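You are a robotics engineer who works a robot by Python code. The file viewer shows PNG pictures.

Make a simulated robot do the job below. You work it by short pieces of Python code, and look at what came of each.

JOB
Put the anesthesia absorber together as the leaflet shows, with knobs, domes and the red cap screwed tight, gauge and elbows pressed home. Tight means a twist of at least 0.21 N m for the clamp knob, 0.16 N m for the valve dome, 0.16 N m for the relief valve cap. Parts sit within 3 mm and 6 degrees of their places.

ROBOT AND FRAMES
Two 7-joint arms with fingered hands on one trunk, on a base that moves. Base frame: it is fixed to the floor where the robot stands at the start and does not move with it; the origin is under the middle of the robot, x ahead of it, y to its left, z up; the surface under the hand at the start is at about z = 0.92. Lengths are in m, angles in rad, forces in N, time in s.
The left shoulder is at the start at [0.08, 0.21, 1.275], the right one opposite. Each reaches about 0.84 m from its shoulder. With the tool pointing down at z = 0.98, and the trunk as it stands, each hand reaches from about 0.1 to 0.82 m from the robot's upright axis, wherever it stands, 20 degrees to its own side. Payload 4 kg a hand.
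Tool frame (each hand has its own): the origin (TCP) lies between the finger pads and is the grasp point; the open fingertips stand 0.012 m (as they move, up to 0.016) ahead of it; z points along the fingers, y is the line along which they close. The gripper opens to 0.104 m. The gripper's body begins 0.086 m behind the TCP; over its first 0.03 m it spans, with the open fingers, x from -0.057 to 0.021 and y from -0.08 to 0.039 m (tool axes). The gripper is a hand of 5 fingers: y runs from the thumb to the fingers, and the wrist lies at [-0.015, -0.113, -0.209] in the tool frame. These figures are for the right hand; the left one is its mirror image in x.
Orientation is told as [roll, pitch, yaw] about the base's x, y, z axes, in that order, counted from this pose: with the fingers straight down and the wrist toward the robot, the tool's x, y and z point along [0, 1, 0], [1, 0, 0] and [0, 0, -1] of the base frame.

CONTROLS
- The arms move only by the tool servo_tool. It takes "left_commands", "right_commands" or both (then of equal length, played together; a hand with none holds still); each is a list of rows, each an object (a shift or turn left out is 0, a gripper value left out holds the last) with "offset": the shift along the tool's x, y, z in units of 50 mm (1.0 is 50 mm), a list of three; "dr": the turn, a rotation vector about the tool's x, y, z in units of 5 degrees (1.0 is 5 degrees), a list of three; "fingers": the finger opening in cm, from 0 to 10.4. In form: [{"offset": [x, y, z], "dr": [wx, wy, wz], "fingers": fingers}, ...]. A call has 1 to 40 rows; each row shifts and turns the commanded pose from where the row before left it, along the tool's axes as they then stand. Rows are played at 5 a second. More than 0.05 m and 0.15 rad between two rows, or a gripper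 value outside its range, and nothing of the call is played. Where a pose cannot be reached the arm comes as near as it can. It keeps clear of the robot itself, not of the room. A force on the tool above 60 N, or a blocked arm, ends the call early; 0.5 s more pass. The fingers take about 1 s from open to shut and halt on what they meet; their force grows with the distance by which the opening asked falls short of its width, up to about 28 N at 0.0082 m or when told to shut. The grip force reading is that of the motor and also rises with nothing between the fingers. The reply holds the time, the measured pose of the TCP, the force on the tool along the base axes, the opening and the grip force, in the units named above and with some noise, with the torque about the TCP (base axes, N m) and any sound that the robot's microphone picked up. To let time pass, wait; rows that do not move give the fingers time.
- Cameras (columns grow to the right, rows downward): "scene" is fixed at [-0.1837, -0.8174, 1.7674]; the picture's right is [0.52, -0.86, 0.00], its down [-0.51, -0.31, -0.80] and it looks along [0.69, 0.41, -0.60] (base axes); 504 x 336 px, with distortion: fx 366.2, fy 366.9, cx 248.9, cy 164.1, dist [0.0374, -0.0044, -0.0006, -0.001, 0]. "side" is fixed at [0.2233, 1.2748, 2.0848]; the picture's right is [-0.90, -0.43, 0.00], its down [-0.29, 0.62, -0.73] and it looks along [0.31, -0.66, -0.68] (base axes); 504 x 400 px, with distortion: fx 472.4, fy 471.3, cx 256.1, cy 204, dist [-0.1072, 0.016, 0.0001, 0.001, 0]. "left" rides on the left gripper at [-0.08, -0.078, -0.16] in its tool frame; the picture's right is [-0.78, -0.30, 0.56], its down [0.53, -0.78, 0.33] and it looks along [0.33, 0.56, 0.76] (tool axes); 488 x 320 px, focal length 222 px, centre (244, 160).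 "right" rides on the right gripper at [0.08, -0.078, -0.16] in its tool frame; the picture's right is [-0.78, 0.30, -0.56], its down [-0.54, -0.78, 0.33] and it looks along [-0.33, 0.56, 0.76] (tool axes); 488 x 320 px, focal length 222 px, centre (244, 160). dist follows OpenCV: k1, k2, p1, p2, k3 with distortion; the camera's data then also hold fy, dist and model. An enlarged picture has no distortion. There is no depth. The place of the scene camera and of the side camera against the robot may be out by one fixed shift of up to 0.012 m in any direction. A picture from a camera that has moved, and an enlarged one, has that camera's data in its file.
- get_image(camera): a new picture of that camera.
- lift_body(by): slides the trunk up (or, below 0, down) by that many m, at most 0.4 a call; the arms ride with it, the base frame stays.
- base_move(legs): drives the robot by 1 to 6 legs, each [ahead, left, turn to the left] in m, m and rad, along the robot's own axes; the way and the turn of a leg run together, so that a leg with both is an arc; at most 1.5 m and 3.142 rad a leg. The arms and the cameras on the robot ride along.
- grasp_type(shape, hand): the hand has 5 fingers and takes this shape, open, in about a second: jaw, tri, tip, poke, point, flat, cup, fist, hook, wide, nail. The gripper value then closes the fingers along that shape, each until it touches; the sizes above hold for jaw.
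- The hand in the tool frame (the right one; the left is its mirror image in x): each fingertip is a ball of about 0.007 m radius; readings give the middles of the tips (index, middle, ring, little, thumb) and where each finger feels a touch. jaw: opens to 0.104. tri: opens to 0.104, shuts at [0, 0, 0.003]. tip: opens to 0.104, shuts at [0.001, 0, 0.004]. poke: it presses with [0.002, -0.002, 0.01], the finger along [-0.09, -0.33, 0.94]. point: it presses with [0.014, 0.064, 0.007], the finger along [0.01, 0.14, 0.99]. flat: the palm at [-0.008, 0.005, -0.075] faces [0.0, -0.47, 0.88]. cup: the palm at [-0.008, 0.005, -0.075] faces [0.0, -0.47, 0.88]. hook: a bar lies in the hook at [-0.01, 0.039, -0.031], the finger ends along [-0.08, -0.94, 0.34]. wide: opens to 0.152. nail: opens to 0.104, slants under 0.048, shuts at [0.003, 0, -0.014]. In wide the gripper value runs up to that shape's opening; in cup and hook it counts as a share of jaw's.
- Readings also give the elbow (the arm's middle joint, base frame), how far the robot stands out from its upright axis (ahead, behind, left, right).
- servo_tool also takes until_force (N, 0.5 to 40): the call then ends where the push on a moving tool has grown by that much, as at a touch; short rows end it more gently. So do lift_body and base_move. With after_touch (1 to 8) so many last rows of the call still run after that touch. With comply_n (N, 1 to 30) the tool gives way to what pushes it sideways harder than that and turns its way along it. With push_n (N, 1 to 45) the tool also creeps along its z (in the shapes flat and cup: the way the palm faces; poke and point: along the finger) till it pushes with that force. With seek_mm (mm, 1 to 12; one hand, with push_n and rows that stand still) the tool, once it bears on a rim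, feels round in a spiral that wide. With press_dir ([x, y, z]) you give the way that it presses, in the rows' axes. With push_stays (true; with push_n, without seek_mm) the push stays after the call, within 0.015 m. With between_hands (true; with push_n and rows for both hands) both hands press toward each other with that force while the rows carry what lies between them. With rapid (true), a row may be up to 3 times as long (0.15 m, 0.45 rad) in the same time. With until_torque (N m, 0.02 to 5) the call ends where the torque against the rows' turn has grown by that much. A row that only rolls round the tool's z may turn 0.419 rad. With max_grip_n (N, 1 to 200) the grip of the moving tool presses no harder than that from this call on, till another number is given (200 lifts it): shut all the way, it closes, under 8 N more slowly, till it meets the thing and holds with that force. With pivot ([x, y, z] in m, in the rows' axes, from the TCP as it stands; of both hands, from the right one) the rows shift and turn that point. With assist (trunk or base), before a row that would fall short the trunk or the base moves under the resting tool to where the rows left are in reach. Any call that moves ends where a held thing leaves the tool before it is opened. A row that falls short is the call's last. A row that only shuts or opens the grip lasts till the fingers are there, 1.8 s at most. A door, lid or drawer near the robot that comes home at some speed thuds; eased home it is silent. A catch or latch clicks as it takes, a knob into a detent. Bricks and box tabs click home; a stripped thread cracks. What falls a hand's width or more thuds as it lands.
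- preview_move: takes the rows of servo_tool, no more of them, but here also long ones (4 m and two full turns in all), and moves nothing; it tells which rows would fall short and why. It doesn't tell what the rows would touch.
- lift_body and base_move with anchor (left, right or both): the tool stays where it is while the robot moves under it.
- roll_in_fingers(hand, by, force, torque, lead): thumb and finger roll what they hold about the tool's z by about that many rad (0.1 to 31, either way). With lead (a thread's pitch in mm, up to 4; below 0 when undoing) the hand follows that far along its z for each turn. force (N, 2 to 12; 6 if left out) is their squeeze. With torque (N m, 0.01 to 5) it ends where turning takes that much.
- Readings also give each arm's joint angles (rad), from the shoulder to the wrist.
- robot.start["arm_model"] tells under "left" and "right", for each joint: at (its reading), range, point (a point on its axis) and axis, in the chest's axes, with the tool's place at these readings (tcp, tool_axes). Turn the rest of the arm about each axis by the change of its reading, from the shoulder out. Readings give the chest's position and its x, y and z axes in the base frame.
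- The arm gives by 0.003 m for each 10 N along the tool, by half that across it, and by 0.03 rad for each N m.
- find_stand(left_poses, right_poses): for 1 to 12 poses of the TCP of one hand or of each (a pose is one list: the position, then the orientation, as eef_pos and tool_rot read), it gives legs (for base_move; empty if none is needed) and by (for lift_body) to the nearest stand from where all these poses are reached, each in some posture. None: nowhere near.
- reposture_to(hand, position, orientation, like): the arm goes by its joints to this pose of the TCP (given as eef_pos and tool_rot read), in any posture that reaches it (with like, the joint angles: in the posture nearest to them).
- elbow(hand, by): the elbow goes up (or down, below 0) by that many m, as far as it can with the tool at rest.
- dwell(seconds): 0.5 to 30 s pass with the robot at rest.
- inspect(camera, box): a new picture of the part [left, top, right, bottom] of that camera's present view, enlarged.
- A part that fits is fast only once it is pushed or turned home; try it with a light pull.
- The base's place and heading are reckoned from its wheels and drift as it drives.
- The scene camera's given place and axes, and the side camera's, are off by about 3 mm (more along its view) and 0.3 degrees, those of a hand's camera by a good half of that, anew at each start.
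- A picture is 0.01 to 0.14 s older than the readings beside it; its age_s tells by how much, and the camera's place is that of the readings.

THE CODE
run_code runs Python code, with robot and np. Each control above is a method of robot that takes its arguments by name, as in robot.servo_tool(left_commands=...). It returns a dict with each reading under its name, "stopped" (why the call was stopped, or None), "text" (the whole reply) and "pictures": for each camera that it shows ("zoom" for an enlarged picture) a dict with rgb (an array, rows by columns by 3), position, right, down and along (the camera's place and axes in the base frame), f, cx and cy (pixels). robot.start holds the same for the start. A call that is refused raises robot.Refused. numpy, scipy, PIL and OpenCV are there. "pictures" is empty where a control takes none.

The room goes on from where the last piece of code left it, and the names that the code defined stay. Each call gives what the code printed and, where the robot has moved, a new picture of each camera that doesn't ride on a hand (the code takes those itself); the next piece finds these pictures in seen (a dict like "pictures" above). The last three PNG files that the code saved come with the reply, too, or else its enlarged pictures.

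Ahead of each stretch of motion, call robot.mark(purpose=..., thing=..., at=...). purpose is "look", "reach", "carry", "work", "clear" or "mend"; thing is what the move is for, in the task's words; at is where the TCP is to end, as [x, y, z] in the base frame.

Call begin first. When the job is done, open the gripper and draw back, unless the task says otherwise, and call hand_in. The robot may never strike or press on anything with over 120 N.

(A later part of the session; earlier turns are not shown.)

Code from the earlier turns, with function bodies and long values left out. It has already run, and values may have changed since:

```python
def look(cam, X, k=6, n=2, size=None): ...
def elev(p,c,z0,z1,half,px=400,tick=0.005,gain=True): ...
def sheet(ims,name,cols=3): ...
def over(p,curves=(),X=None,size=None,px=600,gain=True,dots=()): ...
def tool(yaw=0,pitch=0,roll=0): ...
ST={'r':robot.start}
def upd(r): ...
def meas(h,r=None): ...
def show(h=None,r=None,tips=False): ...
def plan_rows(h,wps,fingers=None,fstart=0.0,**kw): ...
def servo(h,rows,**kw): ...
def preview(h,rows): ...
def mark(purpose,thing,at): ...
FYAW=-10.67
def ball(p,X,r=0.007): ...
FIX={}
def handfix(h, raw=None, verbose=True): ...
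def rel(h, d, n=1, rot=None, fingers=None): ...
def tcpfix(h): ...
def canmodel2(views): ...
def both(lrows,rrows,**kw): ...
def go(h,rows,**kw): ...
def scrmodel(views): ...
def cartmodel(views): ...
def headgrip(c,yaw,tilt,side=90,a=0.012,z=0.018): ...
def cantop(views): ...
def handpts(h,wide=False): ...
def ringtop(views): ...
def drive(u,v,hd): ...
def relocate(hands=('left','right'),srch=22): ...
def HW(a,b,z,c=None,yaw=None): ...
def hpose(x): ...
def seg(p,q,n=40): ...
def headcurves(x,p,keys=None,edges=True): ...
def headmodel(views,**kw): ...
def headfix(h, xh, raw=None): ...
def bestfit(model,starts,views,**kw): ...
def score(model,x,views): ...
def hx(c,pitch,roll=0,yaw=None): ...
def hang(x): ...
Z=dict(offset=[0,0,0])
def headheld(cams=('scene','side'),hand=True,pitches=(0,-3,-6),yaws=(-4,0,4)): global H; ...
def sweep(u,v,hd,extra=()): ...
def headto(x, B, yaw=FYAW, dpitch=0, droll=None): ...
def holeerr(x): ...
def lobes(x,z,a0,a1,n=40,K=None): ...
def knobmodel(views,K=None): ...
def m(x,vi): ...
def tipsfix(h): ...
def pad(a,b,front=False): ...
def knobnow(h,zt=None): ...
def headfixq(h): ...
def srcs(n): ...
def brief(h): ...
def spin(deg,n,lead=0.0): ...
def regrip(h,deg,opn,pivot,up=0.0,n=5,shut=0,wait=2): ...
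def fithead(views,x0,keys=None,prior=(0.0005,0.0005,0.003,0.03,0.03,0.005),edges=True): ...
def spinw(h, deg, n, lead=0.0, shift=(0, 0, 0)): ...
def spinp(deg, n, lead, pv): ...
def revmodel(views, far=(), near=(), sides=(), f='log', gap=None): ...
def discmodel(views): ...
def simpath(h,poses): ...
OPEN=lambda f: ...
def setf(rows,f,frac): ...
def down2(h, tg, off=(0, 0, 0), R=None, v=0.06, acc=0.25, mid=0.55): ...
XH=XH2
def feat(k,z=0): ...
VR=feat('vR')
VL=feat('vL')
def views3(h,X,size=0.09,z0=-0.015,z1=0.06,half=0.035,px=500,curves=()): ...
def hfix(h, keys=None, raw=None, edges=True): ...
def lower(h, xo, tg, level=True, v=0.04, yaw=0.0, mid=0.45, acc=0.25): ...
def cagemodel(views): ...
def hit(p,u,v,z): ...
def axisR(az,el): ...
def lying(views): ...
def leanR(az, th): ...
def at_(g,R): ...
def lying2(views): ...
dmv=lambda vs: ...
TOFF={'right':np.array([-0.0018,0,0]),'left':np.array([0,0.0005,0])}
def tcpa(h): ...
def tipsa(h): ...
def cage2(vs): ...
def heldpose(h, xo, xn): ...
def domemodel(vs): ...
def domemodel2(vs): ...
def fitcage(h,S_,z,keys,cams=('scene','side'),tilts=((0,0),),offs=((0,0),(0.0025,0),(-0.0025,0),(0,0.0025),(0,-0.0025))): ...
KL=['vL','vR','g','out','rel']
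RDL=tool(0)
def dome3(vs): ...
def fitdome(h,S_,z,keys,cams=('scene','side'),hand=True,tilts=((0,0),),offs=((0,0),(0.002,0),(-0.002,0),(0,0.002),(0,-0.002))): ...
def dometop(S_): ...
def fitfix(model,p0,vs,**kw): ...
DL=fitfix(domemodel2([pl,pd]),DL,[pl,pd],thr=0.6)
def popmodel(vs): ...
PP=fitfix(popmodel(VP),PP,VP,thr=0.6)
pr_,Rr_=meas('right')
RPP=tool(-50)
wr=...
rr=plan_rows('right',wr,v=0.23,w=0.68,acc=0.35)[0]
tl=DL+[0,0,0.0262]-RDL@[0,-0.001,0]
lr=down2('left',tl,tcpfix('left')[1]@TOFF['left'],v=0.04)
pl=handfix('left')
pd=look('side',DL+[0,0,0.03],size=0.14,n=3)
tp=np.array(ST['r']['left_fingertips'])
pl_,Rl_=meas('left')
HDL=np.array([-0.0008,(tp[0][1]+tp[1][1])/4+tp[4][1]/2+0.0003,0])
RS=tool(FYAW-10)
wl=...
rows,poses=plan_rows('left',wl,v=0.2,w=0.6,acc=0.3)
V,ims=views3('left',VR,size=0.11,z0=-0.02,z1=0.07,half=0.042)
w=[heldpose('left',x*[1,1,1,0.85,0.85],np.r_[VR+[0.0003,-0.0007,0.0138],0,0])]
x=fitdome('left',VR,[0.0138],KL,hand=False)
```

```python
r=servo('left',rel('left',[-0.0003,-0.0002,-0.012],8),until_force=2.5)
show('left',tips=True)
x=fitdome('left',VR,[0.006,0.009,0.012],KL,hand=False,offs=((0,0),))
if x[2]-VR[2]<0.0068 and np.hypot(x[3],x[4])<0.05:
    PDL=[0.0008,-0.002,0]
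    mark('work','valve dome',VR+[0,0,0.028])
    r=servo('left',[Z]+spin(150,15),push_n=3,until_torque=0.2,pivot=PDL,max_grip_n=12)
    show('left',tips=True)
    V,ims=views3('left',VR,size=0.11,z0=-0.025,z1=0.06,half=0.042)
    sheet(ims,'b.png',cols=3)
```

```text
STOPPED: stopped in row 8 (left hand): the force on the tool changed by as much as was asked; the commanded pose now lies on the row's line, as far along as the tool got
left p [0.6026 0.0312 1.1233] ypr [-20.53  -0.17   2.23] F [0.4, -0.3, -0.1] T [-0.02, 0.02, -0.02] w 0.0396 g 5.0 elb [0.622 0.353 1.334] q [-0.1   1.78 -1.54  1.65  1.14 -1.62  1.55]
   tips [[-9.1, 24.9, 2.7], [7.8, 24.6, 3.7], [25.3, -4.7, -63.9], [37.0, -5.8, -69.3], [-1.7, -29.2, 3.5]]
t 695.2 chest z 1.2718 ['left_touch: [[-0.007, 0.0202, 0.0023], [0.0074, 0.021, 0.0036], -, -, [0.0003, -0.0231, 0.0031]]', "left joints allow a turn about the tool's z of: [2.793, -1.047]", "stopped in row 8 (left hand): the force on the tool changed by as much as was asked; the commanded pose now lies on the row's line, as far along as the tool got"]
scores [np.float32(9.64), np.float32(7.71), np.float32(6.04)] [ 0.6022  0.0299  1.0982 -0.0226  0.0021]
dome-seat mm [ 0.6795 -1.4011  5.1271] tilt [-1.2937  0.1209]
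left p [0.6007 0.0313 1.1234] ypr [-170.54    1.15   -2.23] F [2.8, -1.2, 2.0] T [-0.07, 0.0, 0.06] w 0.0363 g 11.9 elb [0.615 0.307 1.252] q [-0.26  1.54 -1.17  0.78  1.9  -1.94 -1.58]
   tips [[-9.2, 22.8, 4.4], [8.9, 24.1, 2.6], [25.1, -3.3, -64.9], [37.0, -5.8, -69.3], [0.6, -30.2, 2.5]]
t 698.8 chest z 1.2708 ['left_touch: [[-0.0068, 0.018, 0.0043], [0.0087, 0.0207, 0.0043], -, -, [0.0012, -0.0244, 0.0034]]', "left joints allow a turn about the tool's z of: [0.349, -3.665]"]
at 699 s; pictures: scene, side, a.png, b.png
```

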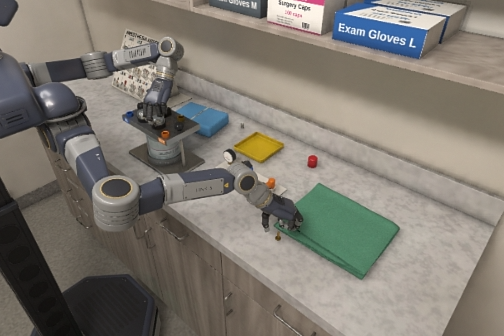

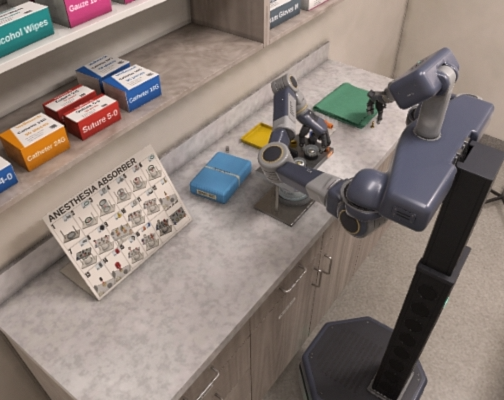

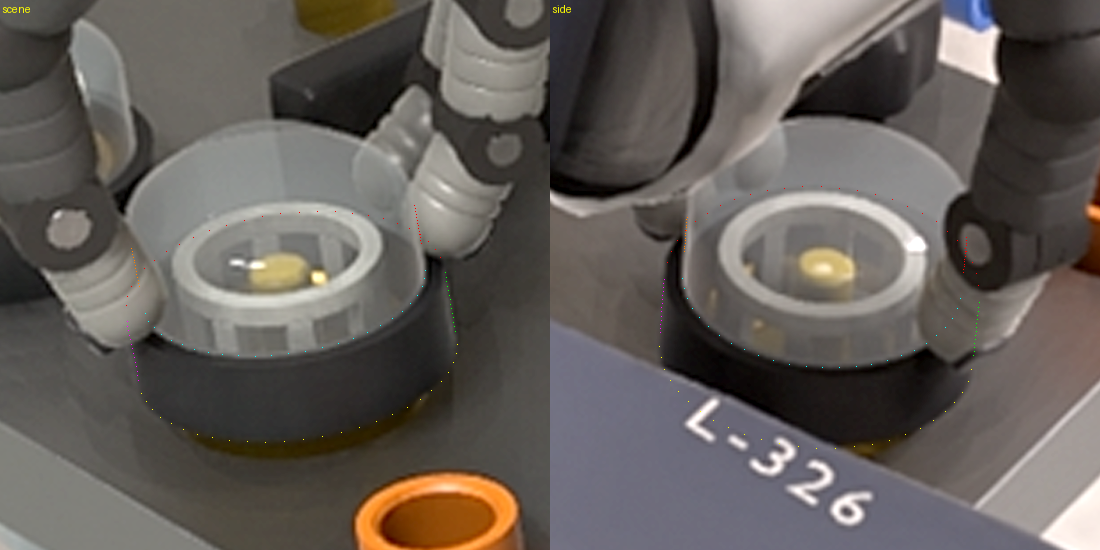

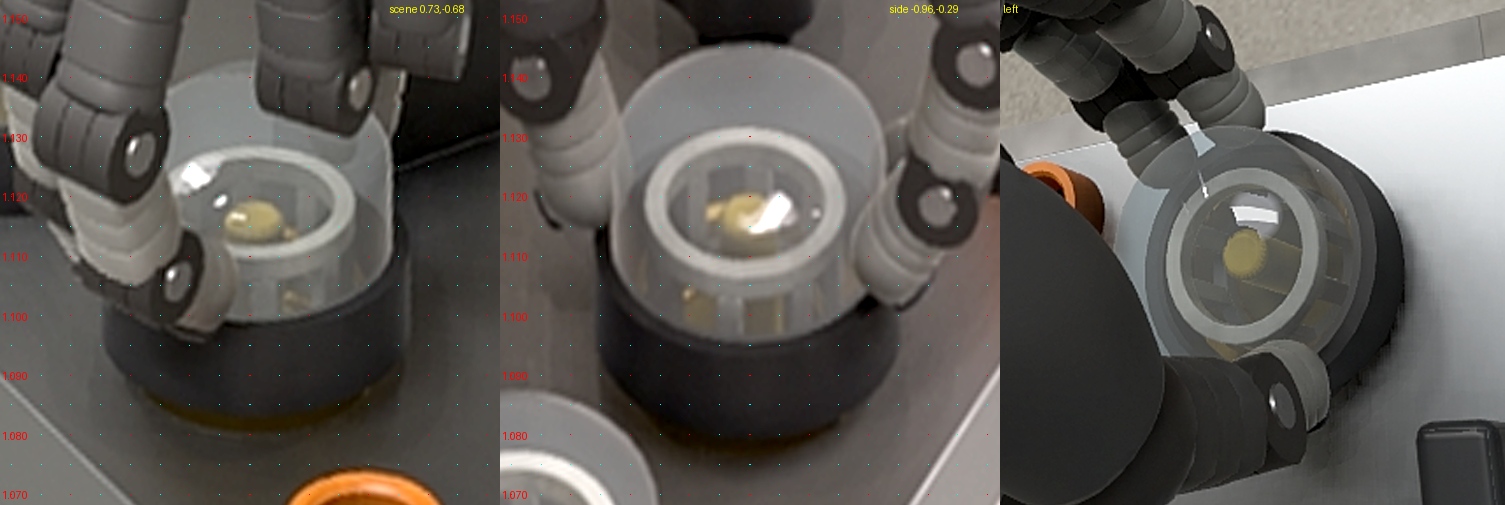

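```python
def regrip2(h,deg,opn,pivot,down=0.0,level=False,n=7,wait=2,**kw):
    rows=[OPEN(opn)]
    if down or level:
        p,R=meas(h);row=dict(offset=[0,0,down/0.05])
        if level:
            ax=np.cross(R[:,2],[0,0,-1.]);row['dr']=[float(v) for v in np.degrees(R.T@ax)/5]
        rows.append(row)
    rows+=[dict(offset=[0,0,0],dr=[0,0,-deg/n/5]) for i in range(n)]+[OPEN(0)]+[Z]*wait
    return servo(h,rows,pivot=pivot,**kw)
ims=[]
for k in range(5):
    r=regrip2('left',150,5.7,PDL,down=0.0012 if k in(0,3) else 0,level=(k==0)); brief('left')
    r=servo('left',spin(150,15,0.0018),until_torque=0.2,pivot=PDL); brief('left')
    ims.append(dometop(VR))
    if r['stopped'] or np.hypot(*r['left_wrist_force'][:2])>12 or r['left_wrist_torque'][2]>0.14: break
show('left',tips=True)
sheet(ims,'a.png',cols=5)
```

```text
left [0.6032 0.0303 1.121 ] [-20.6  -0.3   0.2] F [0.9, 0.0, -0.1] T [0.0, -0.01, 0.03] w 0.0387 g 12.0 t 704.0 | None []
left [0.6003 0.031  1.1209] [-170.5   -0.2    0.6] F [4.1, -3.5, 2.0] T [-0.01, -0.05, 0.04] w 0.0376 g 12.2 t 707.4 | None []
left [0.6032 0.03   1.1206] [-20.5  -0.6   0.2] F [0.9, -0.7, 0.5] T [-0.06, -0.15, 0.04] w 0.0369 g 11.9 t 713.3 | None []
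left [0.5992 0.032  1.1197] [-170.9   -0.2    0.1] F [3.0, -3.6, 1.4] T [-0.06, 0.04, 0.03] w 0.0364 g 11.9 t 716.8 | None []
left [0.6032 0.0305 1.1199] [-20.8  -0.5   0.1] F [0.5, -1.9, 3.3] T [-0.06, -0.13, 0.02] w 0.038 g 10.8 t 722.4 | None []
left [0.6    0.0309 1.1177] [-170.4   -0.2    0.4] F [3.9, -0.2, 4.9] T [-0.05, 0.19, 0.04] w 0.0382 g 11.6 t 725.8 | None []
left [0.6022 0.0303 1.1167] [-20.8  -0.2  -0.1] F [0.6, -1.0, 2.8] T [0.0, -0.01, 0.06] w 0.0428 g 4.7 t 731.1 | None []
left [0.6007 0.0327 1.116 ] [-170.4   -0.3    0.5] F [4.2, -2.2, 6.5] T [-0.09, 0.1, 0.03] w 0.0372 g 11.8 t 734.6 | None []
left [0.6034 0.0308 1.1158] [-20.6  -0.5  -0. ] F [2.6, -0.7, 5.2] T [-0.01, -0.08, 0.04] w 0.0412 g 5.0 t 739.7 | None []
left [0.5993 0.0326 1.1158] [-170.4   -0.5    0.5] F [3.2, -1.8, 6.1] T [-0.07, 0.16, 0.03] w 0.0375 g 11.5 t 743.2 | None []
left p [0.5993 0.0326 1.1158] ypr [-170.36   -0.52    0.52] F [3.2, -1.8, 6.1] T [-0.07, 0.16, 0.03] w 0.0375 g 11.5 elb [0.618 0.312 1.246] q [-0.22  1.49 -1.15  0.83  1.9  -1.9  -1.61]
   tips [[-9.3, 22.9, 3.8], [10.3, 24.4, 4.5], [25.4, -4.9, -65.3], [36.8, -5.3, -71.2], [0.3, -28.9, 3.2]]
t 743.2 chest z 1.2758 ['left_touch: [[-0.0072, 0.0196, 0.0061], [0.0074, 0.0217, 0.0098], -, -, [0.0018, -0.0246, 0.0028]]', "left joints allow a turn about the tool's z of: [0.349, -4.014]"]
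at 743 s; pictures: scene, side, a.png
```

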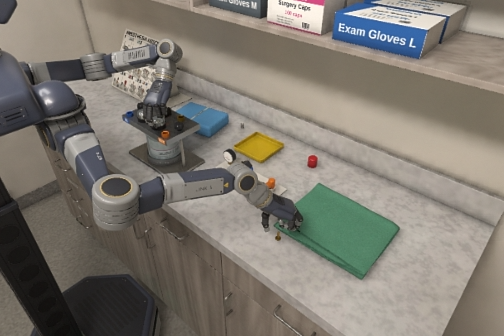

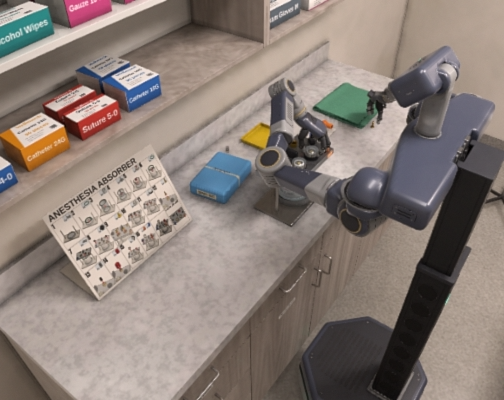

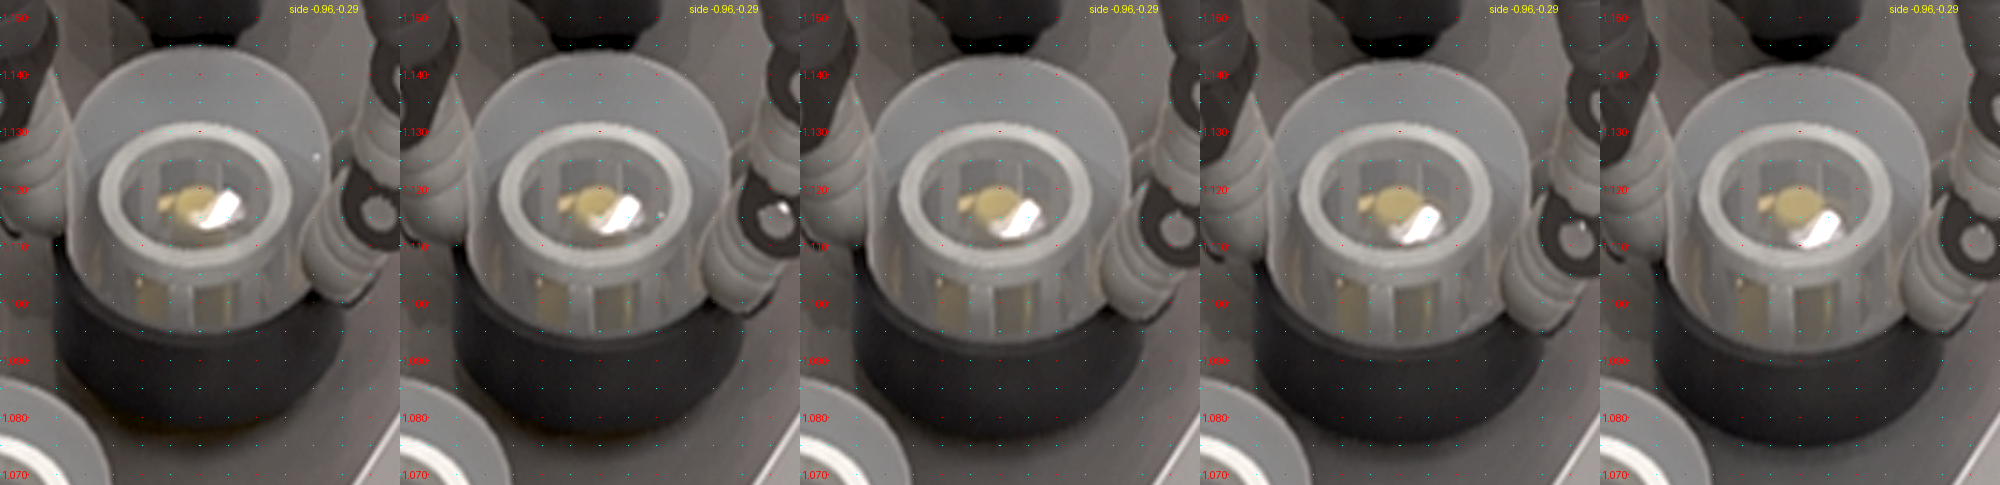

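```python
ims=[]
r=regrip2('left',150,5.7,PDL,down=-0.0035,wait=3,max_grip_n=16); brief('left')
r=servo('left',spin(150,22,0.0018),until_torque=0.2,pivot=PDL); brief('left')
ims.append(dometop(VR))
if not r['stopped'] and r['left_wrist_torque'][2]<0.2:
    r=regrip2('left',90,5.7,PDL,n=4,wait=3); brief('left')
    r=servo('left',spin(90,22,0.0018),until_torque=0.22,pivot=PDL); brief('left')
    ims.append(dometop(VR))
show('left',tips=True)
sheet(ims,'a.png',cols=5)
```

```text
left [0.6034 0.0319 1.117 ] [-20.5  -0.4   0. ] F [0.5, -1.3, 1.7] T [-0.01, -0.1, 0.03] w 0.0371 g 10.7 t 748.4 | None []
left [0.6    0.0329 1.1161] [-170.8   -0.1    0.6] F [5.4, -2.9, 0.3] T [-0.07, 0.12, 0.0] w 0.0351 g 16.4 t 753.2 | None []
left [0.6008 0.0288 1.1165] [-80.6  -0.3   0.3] F [-2.1, -2.2, 1.2] T [-0.09, -0.01, -0.02] w 0.038 g 16.0 t 758.2 | None []
left [0.6012 0.0308 1.1171] [-101.    -0.4    0.1] F [-0.3, -1.5, 0.8] T [-0.08, 0.03, 0.18] w 0.0377 g 16.4 t 760.5 | stopped in row 6 (left hand): the torque grew by the amount asked; the commanded pose is now the measured one []
STOPPED: stopped in row 6 (left hand): the torque grew by the amount asked; the commanded pose is now the measured one
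left p [0.6012 0.0308 1.1171] ypr [-100.98   -0.4     0.06] F [-0.3, -1.5, 0.8] T [-0.08, 0.03, 0.18] w 0.0377 g 16.4 elb [0.631 0.422 1.208] q [ 0.14  1.38 -1.17  1.52  1.52 -1.32 -0.27]
   tips [[-8.8, 24.7, 3.9], [9.0, 26.7, 4.5], [24.9, -4.0, -65.9], [37.2, -4.6, -71.2], [-0.5, -26.6, 3.3]]
t 760.5 chest z 1.2755 ['left_touch: [[-0.008, 0.0198, 0.0034], [0.0058, 0.0237, 0.009], -, -, [0.0002, -0.0232, 0.003]]', "left joints allow a turn about the tool's z of: [1.571, -2.793]", 'stopped in row 6 (left hand): the torque grew by the amount asked; the commanded pose is now the measured one']
at 760 s; pictures: scene, side, a.png
```

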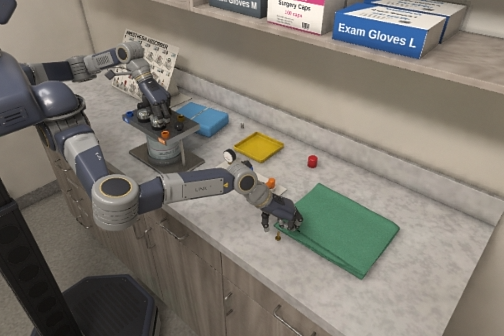

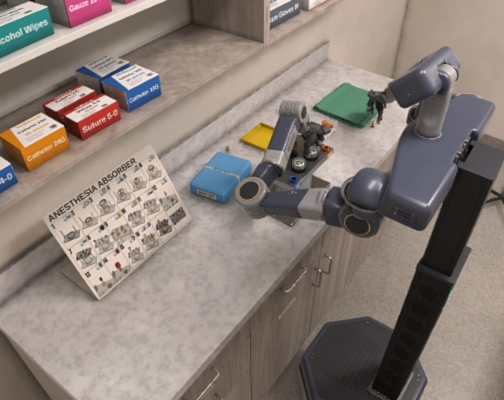

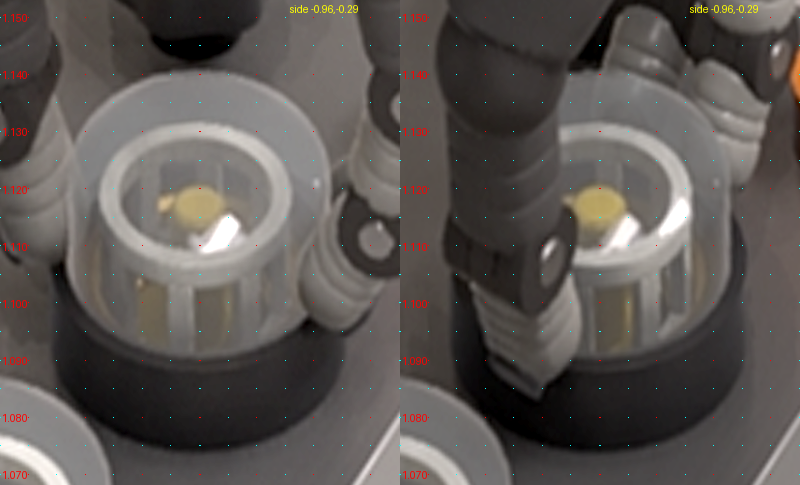

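```python
r=servo('left',spin(3,2)+[Z,Z],pivot=PDL,until_torque=0.14); brief('left')
T=[r['left_wrist_torque'][2]]
mark('reach','brass poppet',PP+[0,0,0.027])
r=upd(robot.grasp_type(shape='tip',hand='right'));T.append(r['left_wrist_torque'][2]);print(T)
show(tips=True)
pr=handfix('right');VS=[look(cam,PP+[0,0,0.03],size=0.15,n=2) for cam in('scene','side')]
PP2=fitfix(popmodel([pr]),PP,[pr],thr=0.6);print(tcpa('right')[0])
sheet([over(p,[ball(p,t) for t in tipsa('right')[[0,4]]]+[c for c,f,s in popmodel([p])(PP,0)],X=PP+[0,0,0.035],size=0.15,px=550) for p in VS+[pr]],'a.png')
```

```text
left [0.6014 0.0305 1.1171] [-103.7   -0.5    0.1] F [-1.5, 0.0, -0.5] T [0.04, -0.03, 0.28] w 0.0371 g 15.5 t 761.5 | None []
[0.28, 0.28]
left p [0.6012 0.0305 1.1172] ypr [-103.73   -0.34    0.06] F [-1.1, 1.0, -0.9] T [0.01, -0.02, 0.28] w 0.0367 g 15.6 elb [0.625 0.418 1.209] q [ 0.13  1.38 -1.16  1.49  1.54 -1.34 -0.34]
   tips [[-8.8, 24.7, 3.9], [9.3, 25.6, 4.1], [24.9, -4.0, -65.9], [37.2, -4.6, -71.2], [-1.2, -28.2, 2.6]]
right p [ 0.5009 -0.5029  0.9721] ypr [-49.87   0.17   0.  ] F [0.2, -0.5, -1.0] T [0.02, -0.02, 0.0] w 0.0968 g 0.1 elb [ 0.157 -0.279  1.236] q [ 1.67  1.43 -1.71  1.25  1.24 -0.78  0.4 ]
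   tips [[0.9, 58.5, 2.1], [-9.2, -3.7, -45.0], [-25.0, -7.8, -54.3], [-35.7, -8.2, -61.7], [0.4, -58.8, 2.3]]
t 762.4 chest z 1.2756 ['left_touch: [[-0.0078, 0.0195, 0.0043], [0.0056, 0.0244, 0.0097], -, -, [0.0003, -0.0226, 0.003]]']
right n 388 map-minus-seen mm [ 0.12 -0.15] mad [0.25 0.16] at [ 0.66 -0.92]
right cam shift mm [ 0.45 -1.82 -0.11] rot mrad [ 0.94 -0.2  -0.  ] res 0.08
fit [ 0.5008 -0.5033] n 104 inl 60 sd mm [0.04 0.08]
[ 0.5    -0.5057  0.9719]
at 780 s; pictures: scene, side, a.png
```

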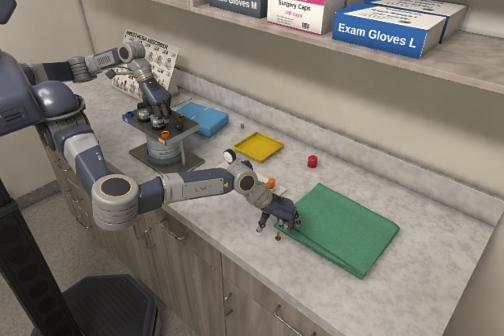

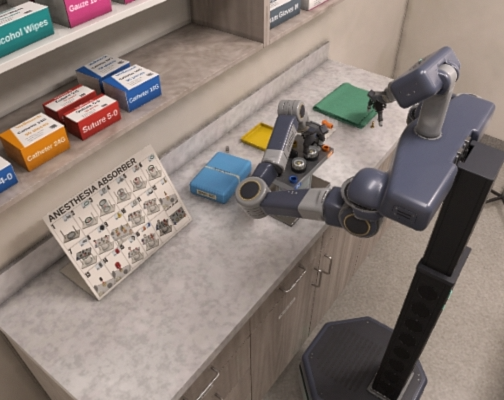

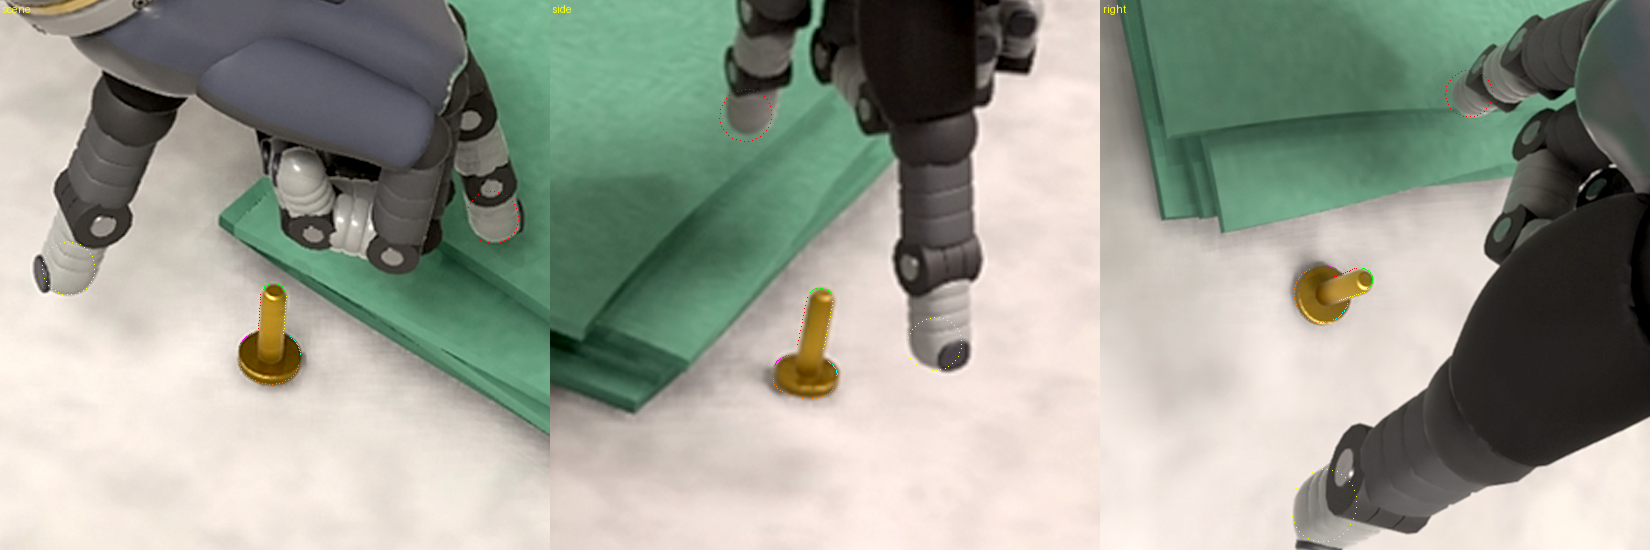

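```python
mark('clear','valve dome',[0.64,0.50,1.15])
r=both([OPEN(5.8)],[OPEN(2.0)])
pl_,Rl_=meas('left')
wl=[(pl_+[0,0,0.052],Rl_),(np.array([0.635,0.24,1.185]),tool(-60)),(np.array([0.64,0.52,1.15]),tool(-20))]
lr=setf(plan_rows('left',wl,v=0.22,w=0.65,acc=0.35)[0],4.0,0.5)
PP=(PP+PP2)/2
MTR=np.array([0.0003,-0.0007,0])
tr=PP+[0,0,0.0272]-RPP@MTR
rr=down2('right',tr,tcpfix('right')[1]@TOFF['right'],v=0.04)
mark('reach','brass poppet',tr)
r=both(lr,rr)
show(tips=True)
pr=handfix('right');print((tcpa('right')[0]-tr)*1000,np.round((tipsa('right')[[0,4]]-PP)@RPP*1000,1))
VS=[look(cam,PP+[0,0,0.02],size=0.08,n=3) for cam in('scene','side')]
sheet([over(p,[ball(p,t) for t in tipsa('right')[[0,4]]]+[c for c,f,s in popmodel([p])(PP,0)],X=PP+[0,0,0.022],size=0.07,px=550) for p in VS+[pr]],'a.png')
```

```text
left p [0.6404 0.5212 1.1518] ypr [-20.08   0.17   0.17] F [-0.9, -0.6, -0.2] T [0.0, 0.02, -0.03] w 0.0397 g 0.1 elb [0.36  0.684 1.145] q [ 1.61  1.17 -0.87  2.07  1.42 -1.71  0.08]
   tips [[-9.4, 26.9, 3.9], [9.0, 27.0, 4.0], [24.7, -6.6, -55.2], [36.9, -7.6, -61.4], [0.0, -28.3, 2.8]]
right p [ 0.5018 -0.5013  0.9491] ypr [-49.87   0.17   0.  ] F [0.3, 0.7, -0.2] T [-0.01, -0.02, 0.01] w 0.0201 g 0.1 elb [ 0.163 -0.279  1.222] q [ 1.66  1.38 -1.73  1.22  1.19 -0.74  0.41]
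   tips [[-0.1, 16.6, 4.3], [-8.9, -4.2, -46.8], [-25.0, -7.8, -54.3], [-35.9, -8.6, -62.2], [0.4, -17.6, 3.0]]
t 786.5 chest z 1.2761 ["left joints allow a turn about the tool's z of: [2.094, -1.396]", "right joints allow a turn about the tool's z of: [2.094, -1.222]"]
right n 412 map-minus-seen mm [-0.01  1.18] mad [0.3 0.4] at [ 0.63 -0.92]
right cam shift mm [ 0.47 -0.9   0.03] rot mrad [1.13 1.08 0.24] res 0.11
[-0.4347  0.93    1.4138] [[ -0.1  16.3 -24.2]
 [  0.3 -17.9 -25.7]]
at 787 s; pictures: scene, side, a.png
```

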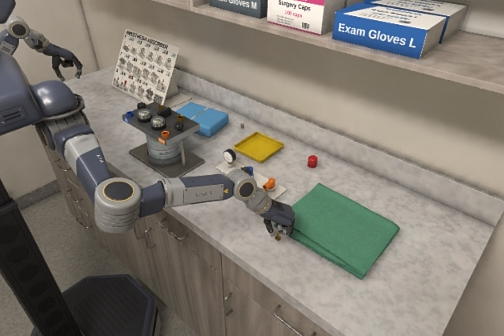

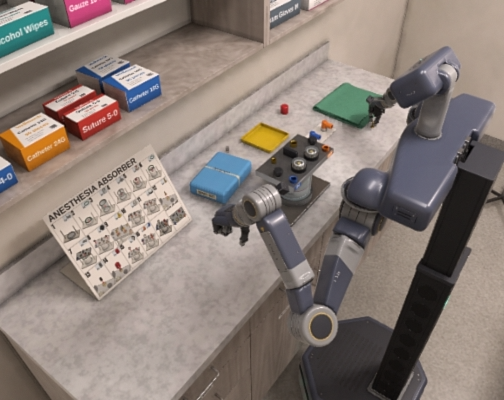

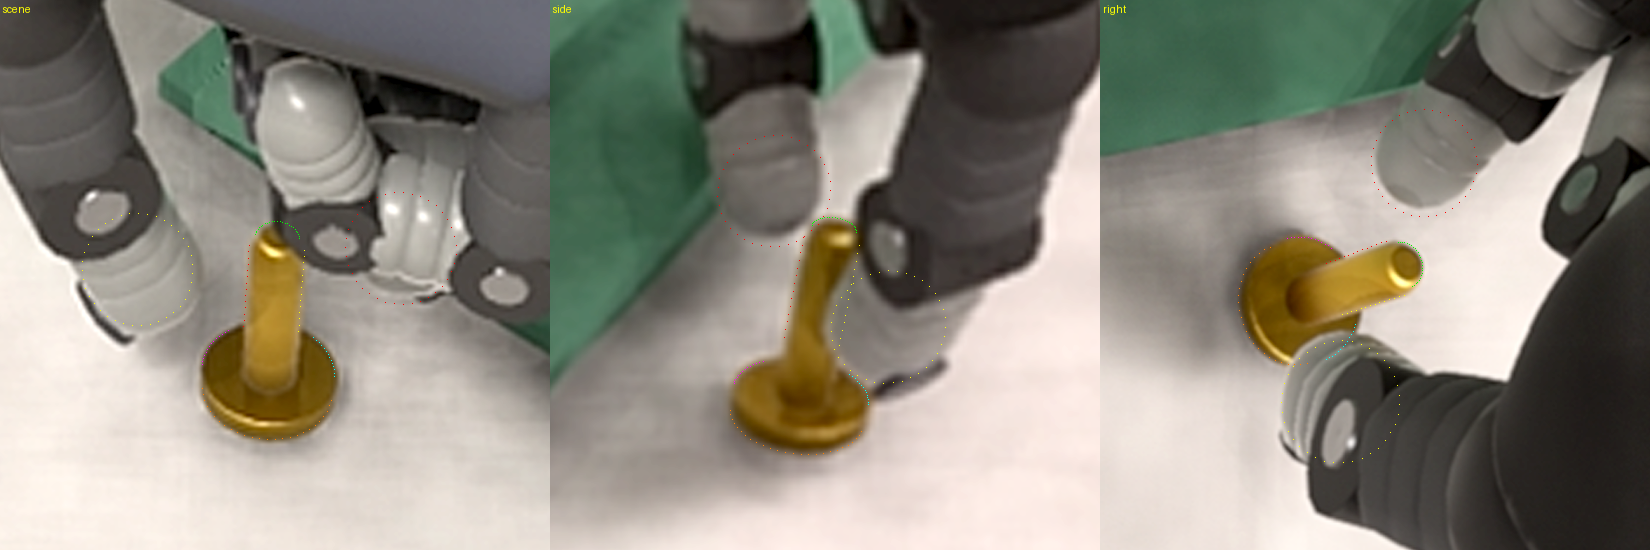

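```python
r=servo('right',rel('right',[0,0,-0.0011])+[Z,OPEN(0),Z,Z],max_grip_n=4)
show('right',tips=True)
pr=handfix('right');print(np.round((tipsa('right')[[0,4]]-PP)@RPP*1000,1))
VS=[look(cam,PP+[0,0,0.02],size=0.08,n=2) for cam in('scene','side')]
sheet([over(p,[c for c,f,s in popmodel([p])(PP,0)],X=PP+[0,0,0.022],size=0.06,px=500) for p in VS+[pr]],'a.png')
REL=feat('rel');pd=look('side',REL+[0,0,0.01],size=0.06,n=4);ps=look('scene',REL+[0,0,0.01],size=0.06,n=4)
sheet([elev(p,REL,REL[2]-0.015,REL[2]+0.03,0.02,px=500) for p in(ps,pd)],'b.png')
```

```text
right p [ 0.5012 -0.5017  0.9479] ypr [-49.87   0.17   0.  ] F [0.0, -0.4, 0.3] T [0.03, 0.01, 0.0] w 0.0045 g 4.3 elb [ 0.163 -0.279  1.222] q [ 1.66  1.37 -1.74  1.22  1.19 -0.74  0.41]
   tips [[1.2, 9.6, 3.7], [-9.3, -4.2, -54.2], [-24.9, -7.4, -60.8], [-36.1, -6.6, -67.1], [-0.5, -8.8, 2.6]]
t 788.8 chest z 1.2761 ['left_mean force: [0.0, -0.01, 0.11]', 'right_mean force: [0.11, -0.26, -0.13]', 'right_touch: [[0.0009, 0.0033, 0.0044], -, -, -, [0.0008, -0.0036, 0.0029]]', "right joints allow a turn about the tool's z of: [2.094, -1.222]"]
right n 414 map-minus-seen mm [ 0.3 -1.8] mad [0.33 0.3 ] at [ 0.63 -0.91]
right cam shift mm [-0.74 -0.33 -0.21] rot mrad [-1.11 -1.37  0.83] res 0.11
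[[  0.    8.6 -23.7]
 [ -1.7  -9.8 -24.8]]
at 789 s; pictures: scene, side, a.png, b.png
```

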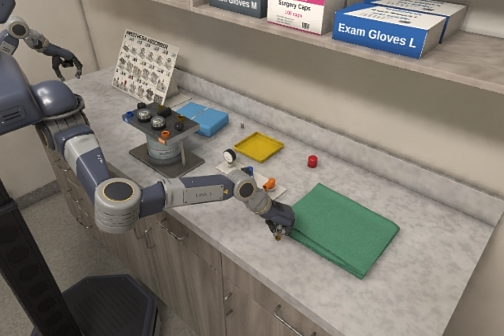

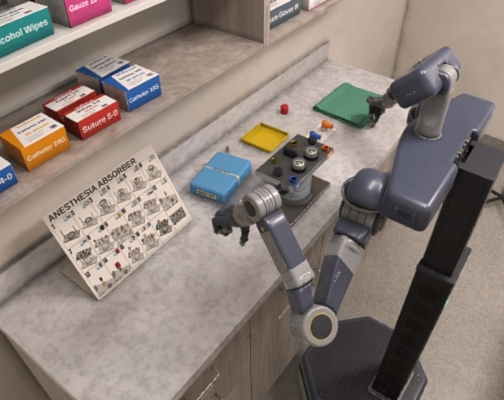

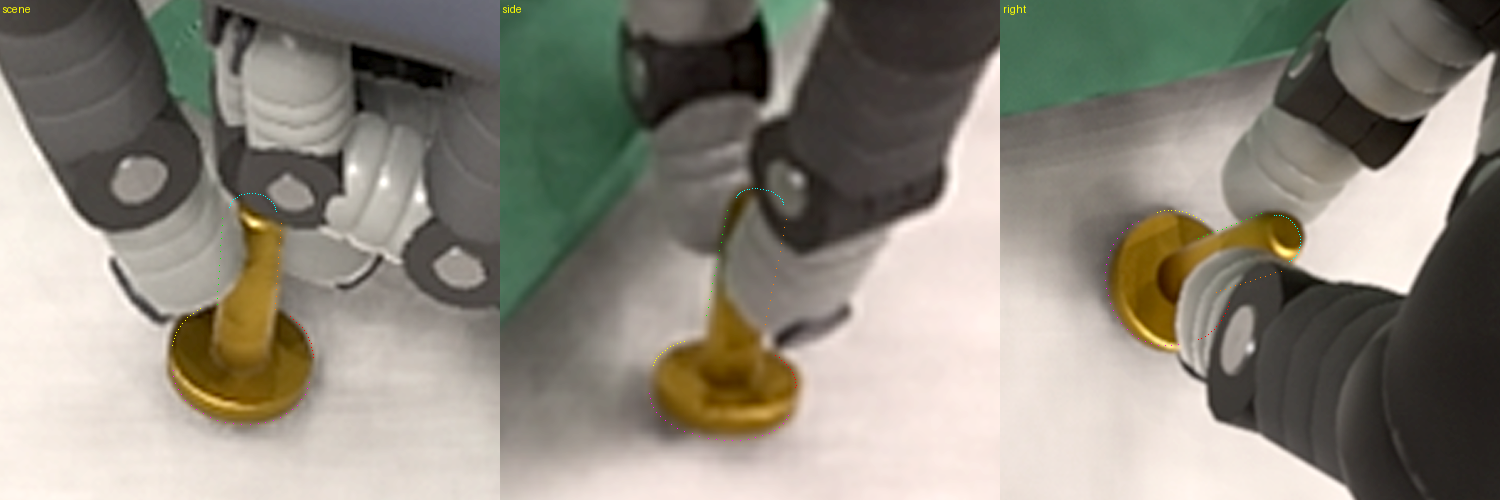

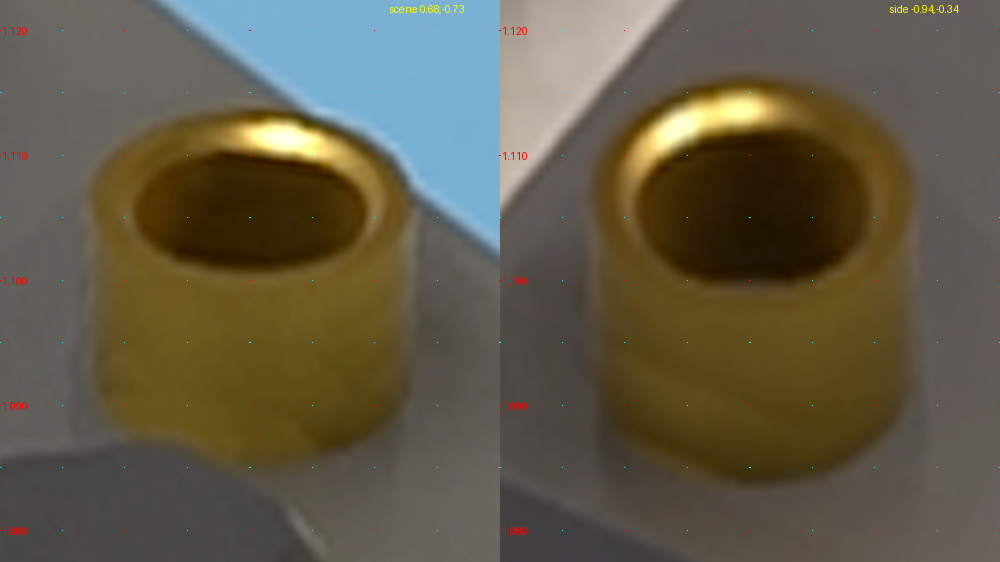

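```python
pr_,Rr_=meas('right')
RR=tool(20)
wr=[(pr_+[0,0,0.03],Rr_),(np.array([0.58,-0.32,1.10]),tool(-25)),(np.array([0.672,-0.07,1.168]),tool(15)),(REL+[0.002,0,0.06],RR),(REL+[0.002,0,0.046],RR)]
rows=plan_rows('right',wr,v=0.22,w=0.6,acc=0.35)[0];print(len(rows))
mark('carry','brass poppet',wr[-1][0])
r=go('right',rows+[Z,Z])
show('right',tips=True)
V,ims=views3('right',REL,size=0.08,z0=-0.012,z1=0.06,half=0.03)
sheet(ims,'b.png',cols=3)
KP=['g','in','rel','hL']
def pop2(vs): return revmodel(vs,far=[(0.0085,0.0038,40)],near=[(0.0083,0.0004)],sides=[(0.0035,0.006,0.018),(0.0085,0.0005,0.0035)],f='yellow')
def fitgen(model,h,S_,z,keys,cams=('scene','side'),hand=True,tilts=((0,0),),offs=((0,0),(0.002,0),(-0.002,0),(0,0.002),(0,-0.002)),size=0.07,thr=0.6,tp=0.1,zc=0.02):
    V=[look(cam,S_+[0,0,zc],size=size*1.2,n=3) for cam in cams]
    vs=V+([hfix(h,keys)] if hand else []);cm=model(vs)
    x=bestfit(cm,[np.r_[S_+[i,j,k],t] for k in z for i,j in offs for t in tilts],vs,prior=[0.003,0.003,0.003,tp,tp],thr=thr,srch=(0.002,0.0012,0.0008))
    print('thing-seat mm',(x[:3]-S_)*1000,'tilt',np.degrees(x[3:]))
    sheet([over(p,[c for c,f,s in cm(x,i)]+[cu for cu,f,s in headcurves(XH,p,keys=keys,edges=False)],X=S_+[0,0,zc],size=size,px=550) for i,p in enumerate(vs)],'a.png');return x
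x=fitgen(pop2,'right',REL,[0.018],KP,cams=('side',),zc=0.025)
```

```text
19
right p [ 0.6832 -0.0043  1.1376] ypr [20.03 -0.06 -0.11] F [0.3, -0.4, 0.2] T [0.04, -0.03, 0.03] w 0.0028 g 4.4 elb [ 0.375 -0.273  1.299] q [ 0.92  1.66 -1.37  1.83  1.44 -1.15  0.44]
   tips [[1.8, 9.6, 4.2], [-8.3, -4.2, -55.0], [-25.0, -5.2, -62.1], [-36.1, -5.7, -68.2], [-0.5, -8.8, 2.6]]
t 793.8 chest z 1.2772 ['left_mean force: [0.09, -0.1, -0.07]', 'right_mean force: [0.0, -0.2, -0.21]', 'right_touch: [[0.0011, 0.0049, 0.004], -, -, -, [0.0008, -0.0031, 0.0032]]', "right joints allow a turn about the tool's z of: [0.175, -2.618]"]
right head fix mm [-1.35  1.84  1.32] mrad [-2.11  2.42 -3.55]
scores [np.float32(11.0), np.float32(10.96), np.float32(10.72), np.float32(9.34), np.float32(8.06)] [ 0.6827 -0.0036  1.1114 -0.0013 -0.0127]
thing-seat mm [ 1.5144  0.6925 18.8863] tilt [-0.0734 -0.7278]
at 794 s; pictures: scene, side, b.png, a.png
```

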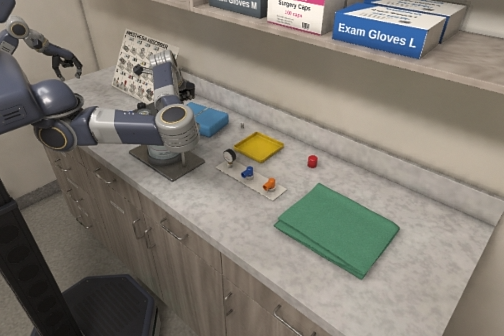

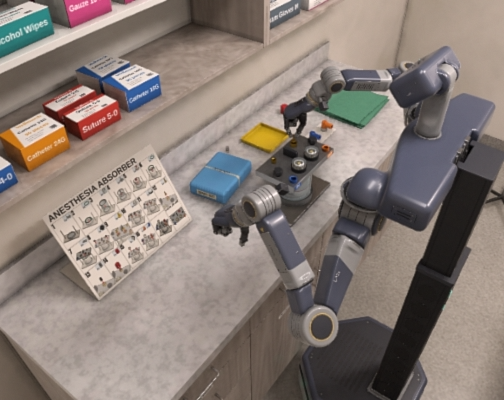

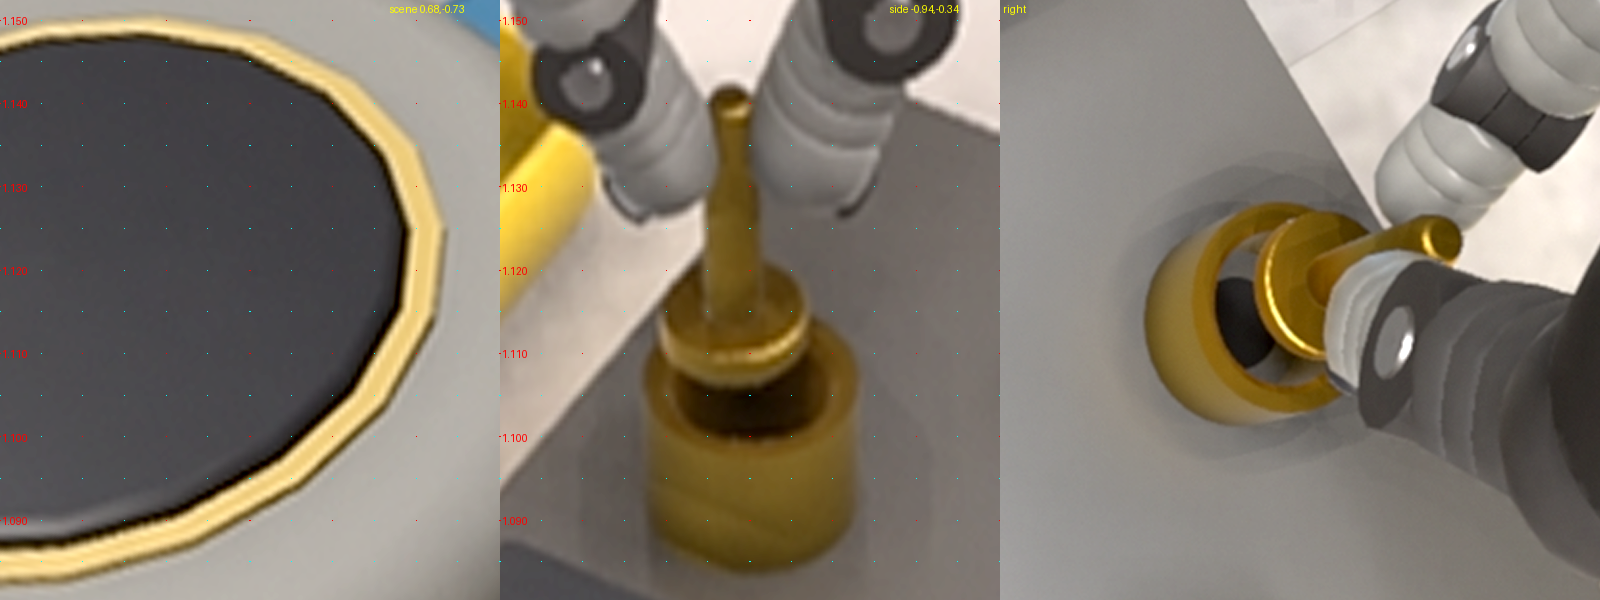

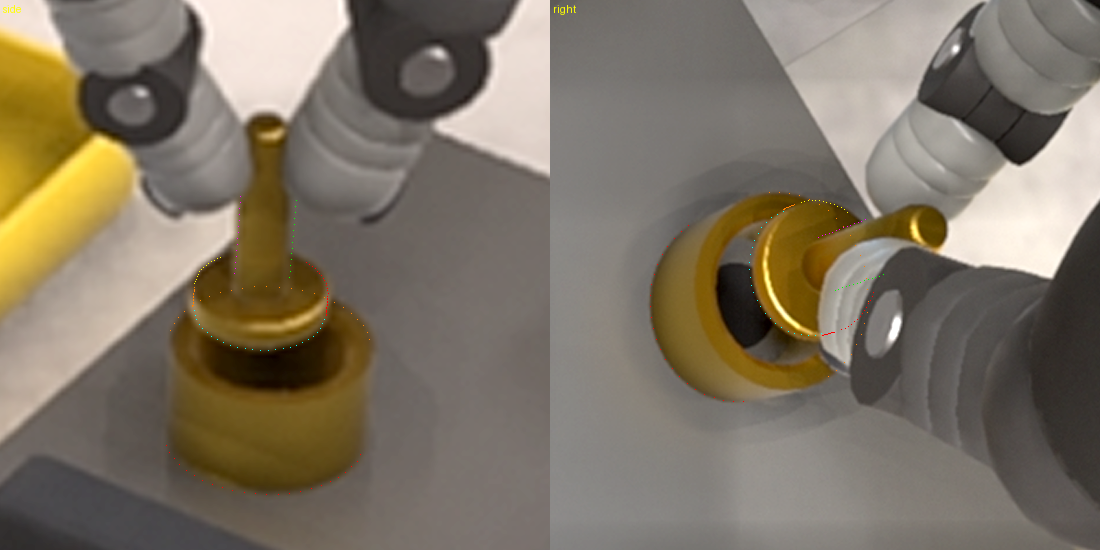

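```python
r=servo('right',rel('right',[-0.0017,-0.0008,-0.0034],2)+[Z,Z])
x=fitgen(pop2,'right',REL,[0.0155],KP,cams=('side',),zc=0.022,tp=0.03)
```

```text
right head fix mm [-0.81  1.15  0.77] mrad [-2.19 -0.23 -2.14]
scores [np.float32(10.96), np.float32(10.79), np.float32(10.2), np.float32(8.97), np.float32(8.68)] [ 0.681  -0.0038  1.1095  0.0748  0.0288]
thing-seat mm [-0.2134  0.5056 17.0078] tilt [4.2883 1.6499]
at 795 s; pictures: scene, side, a.png
```

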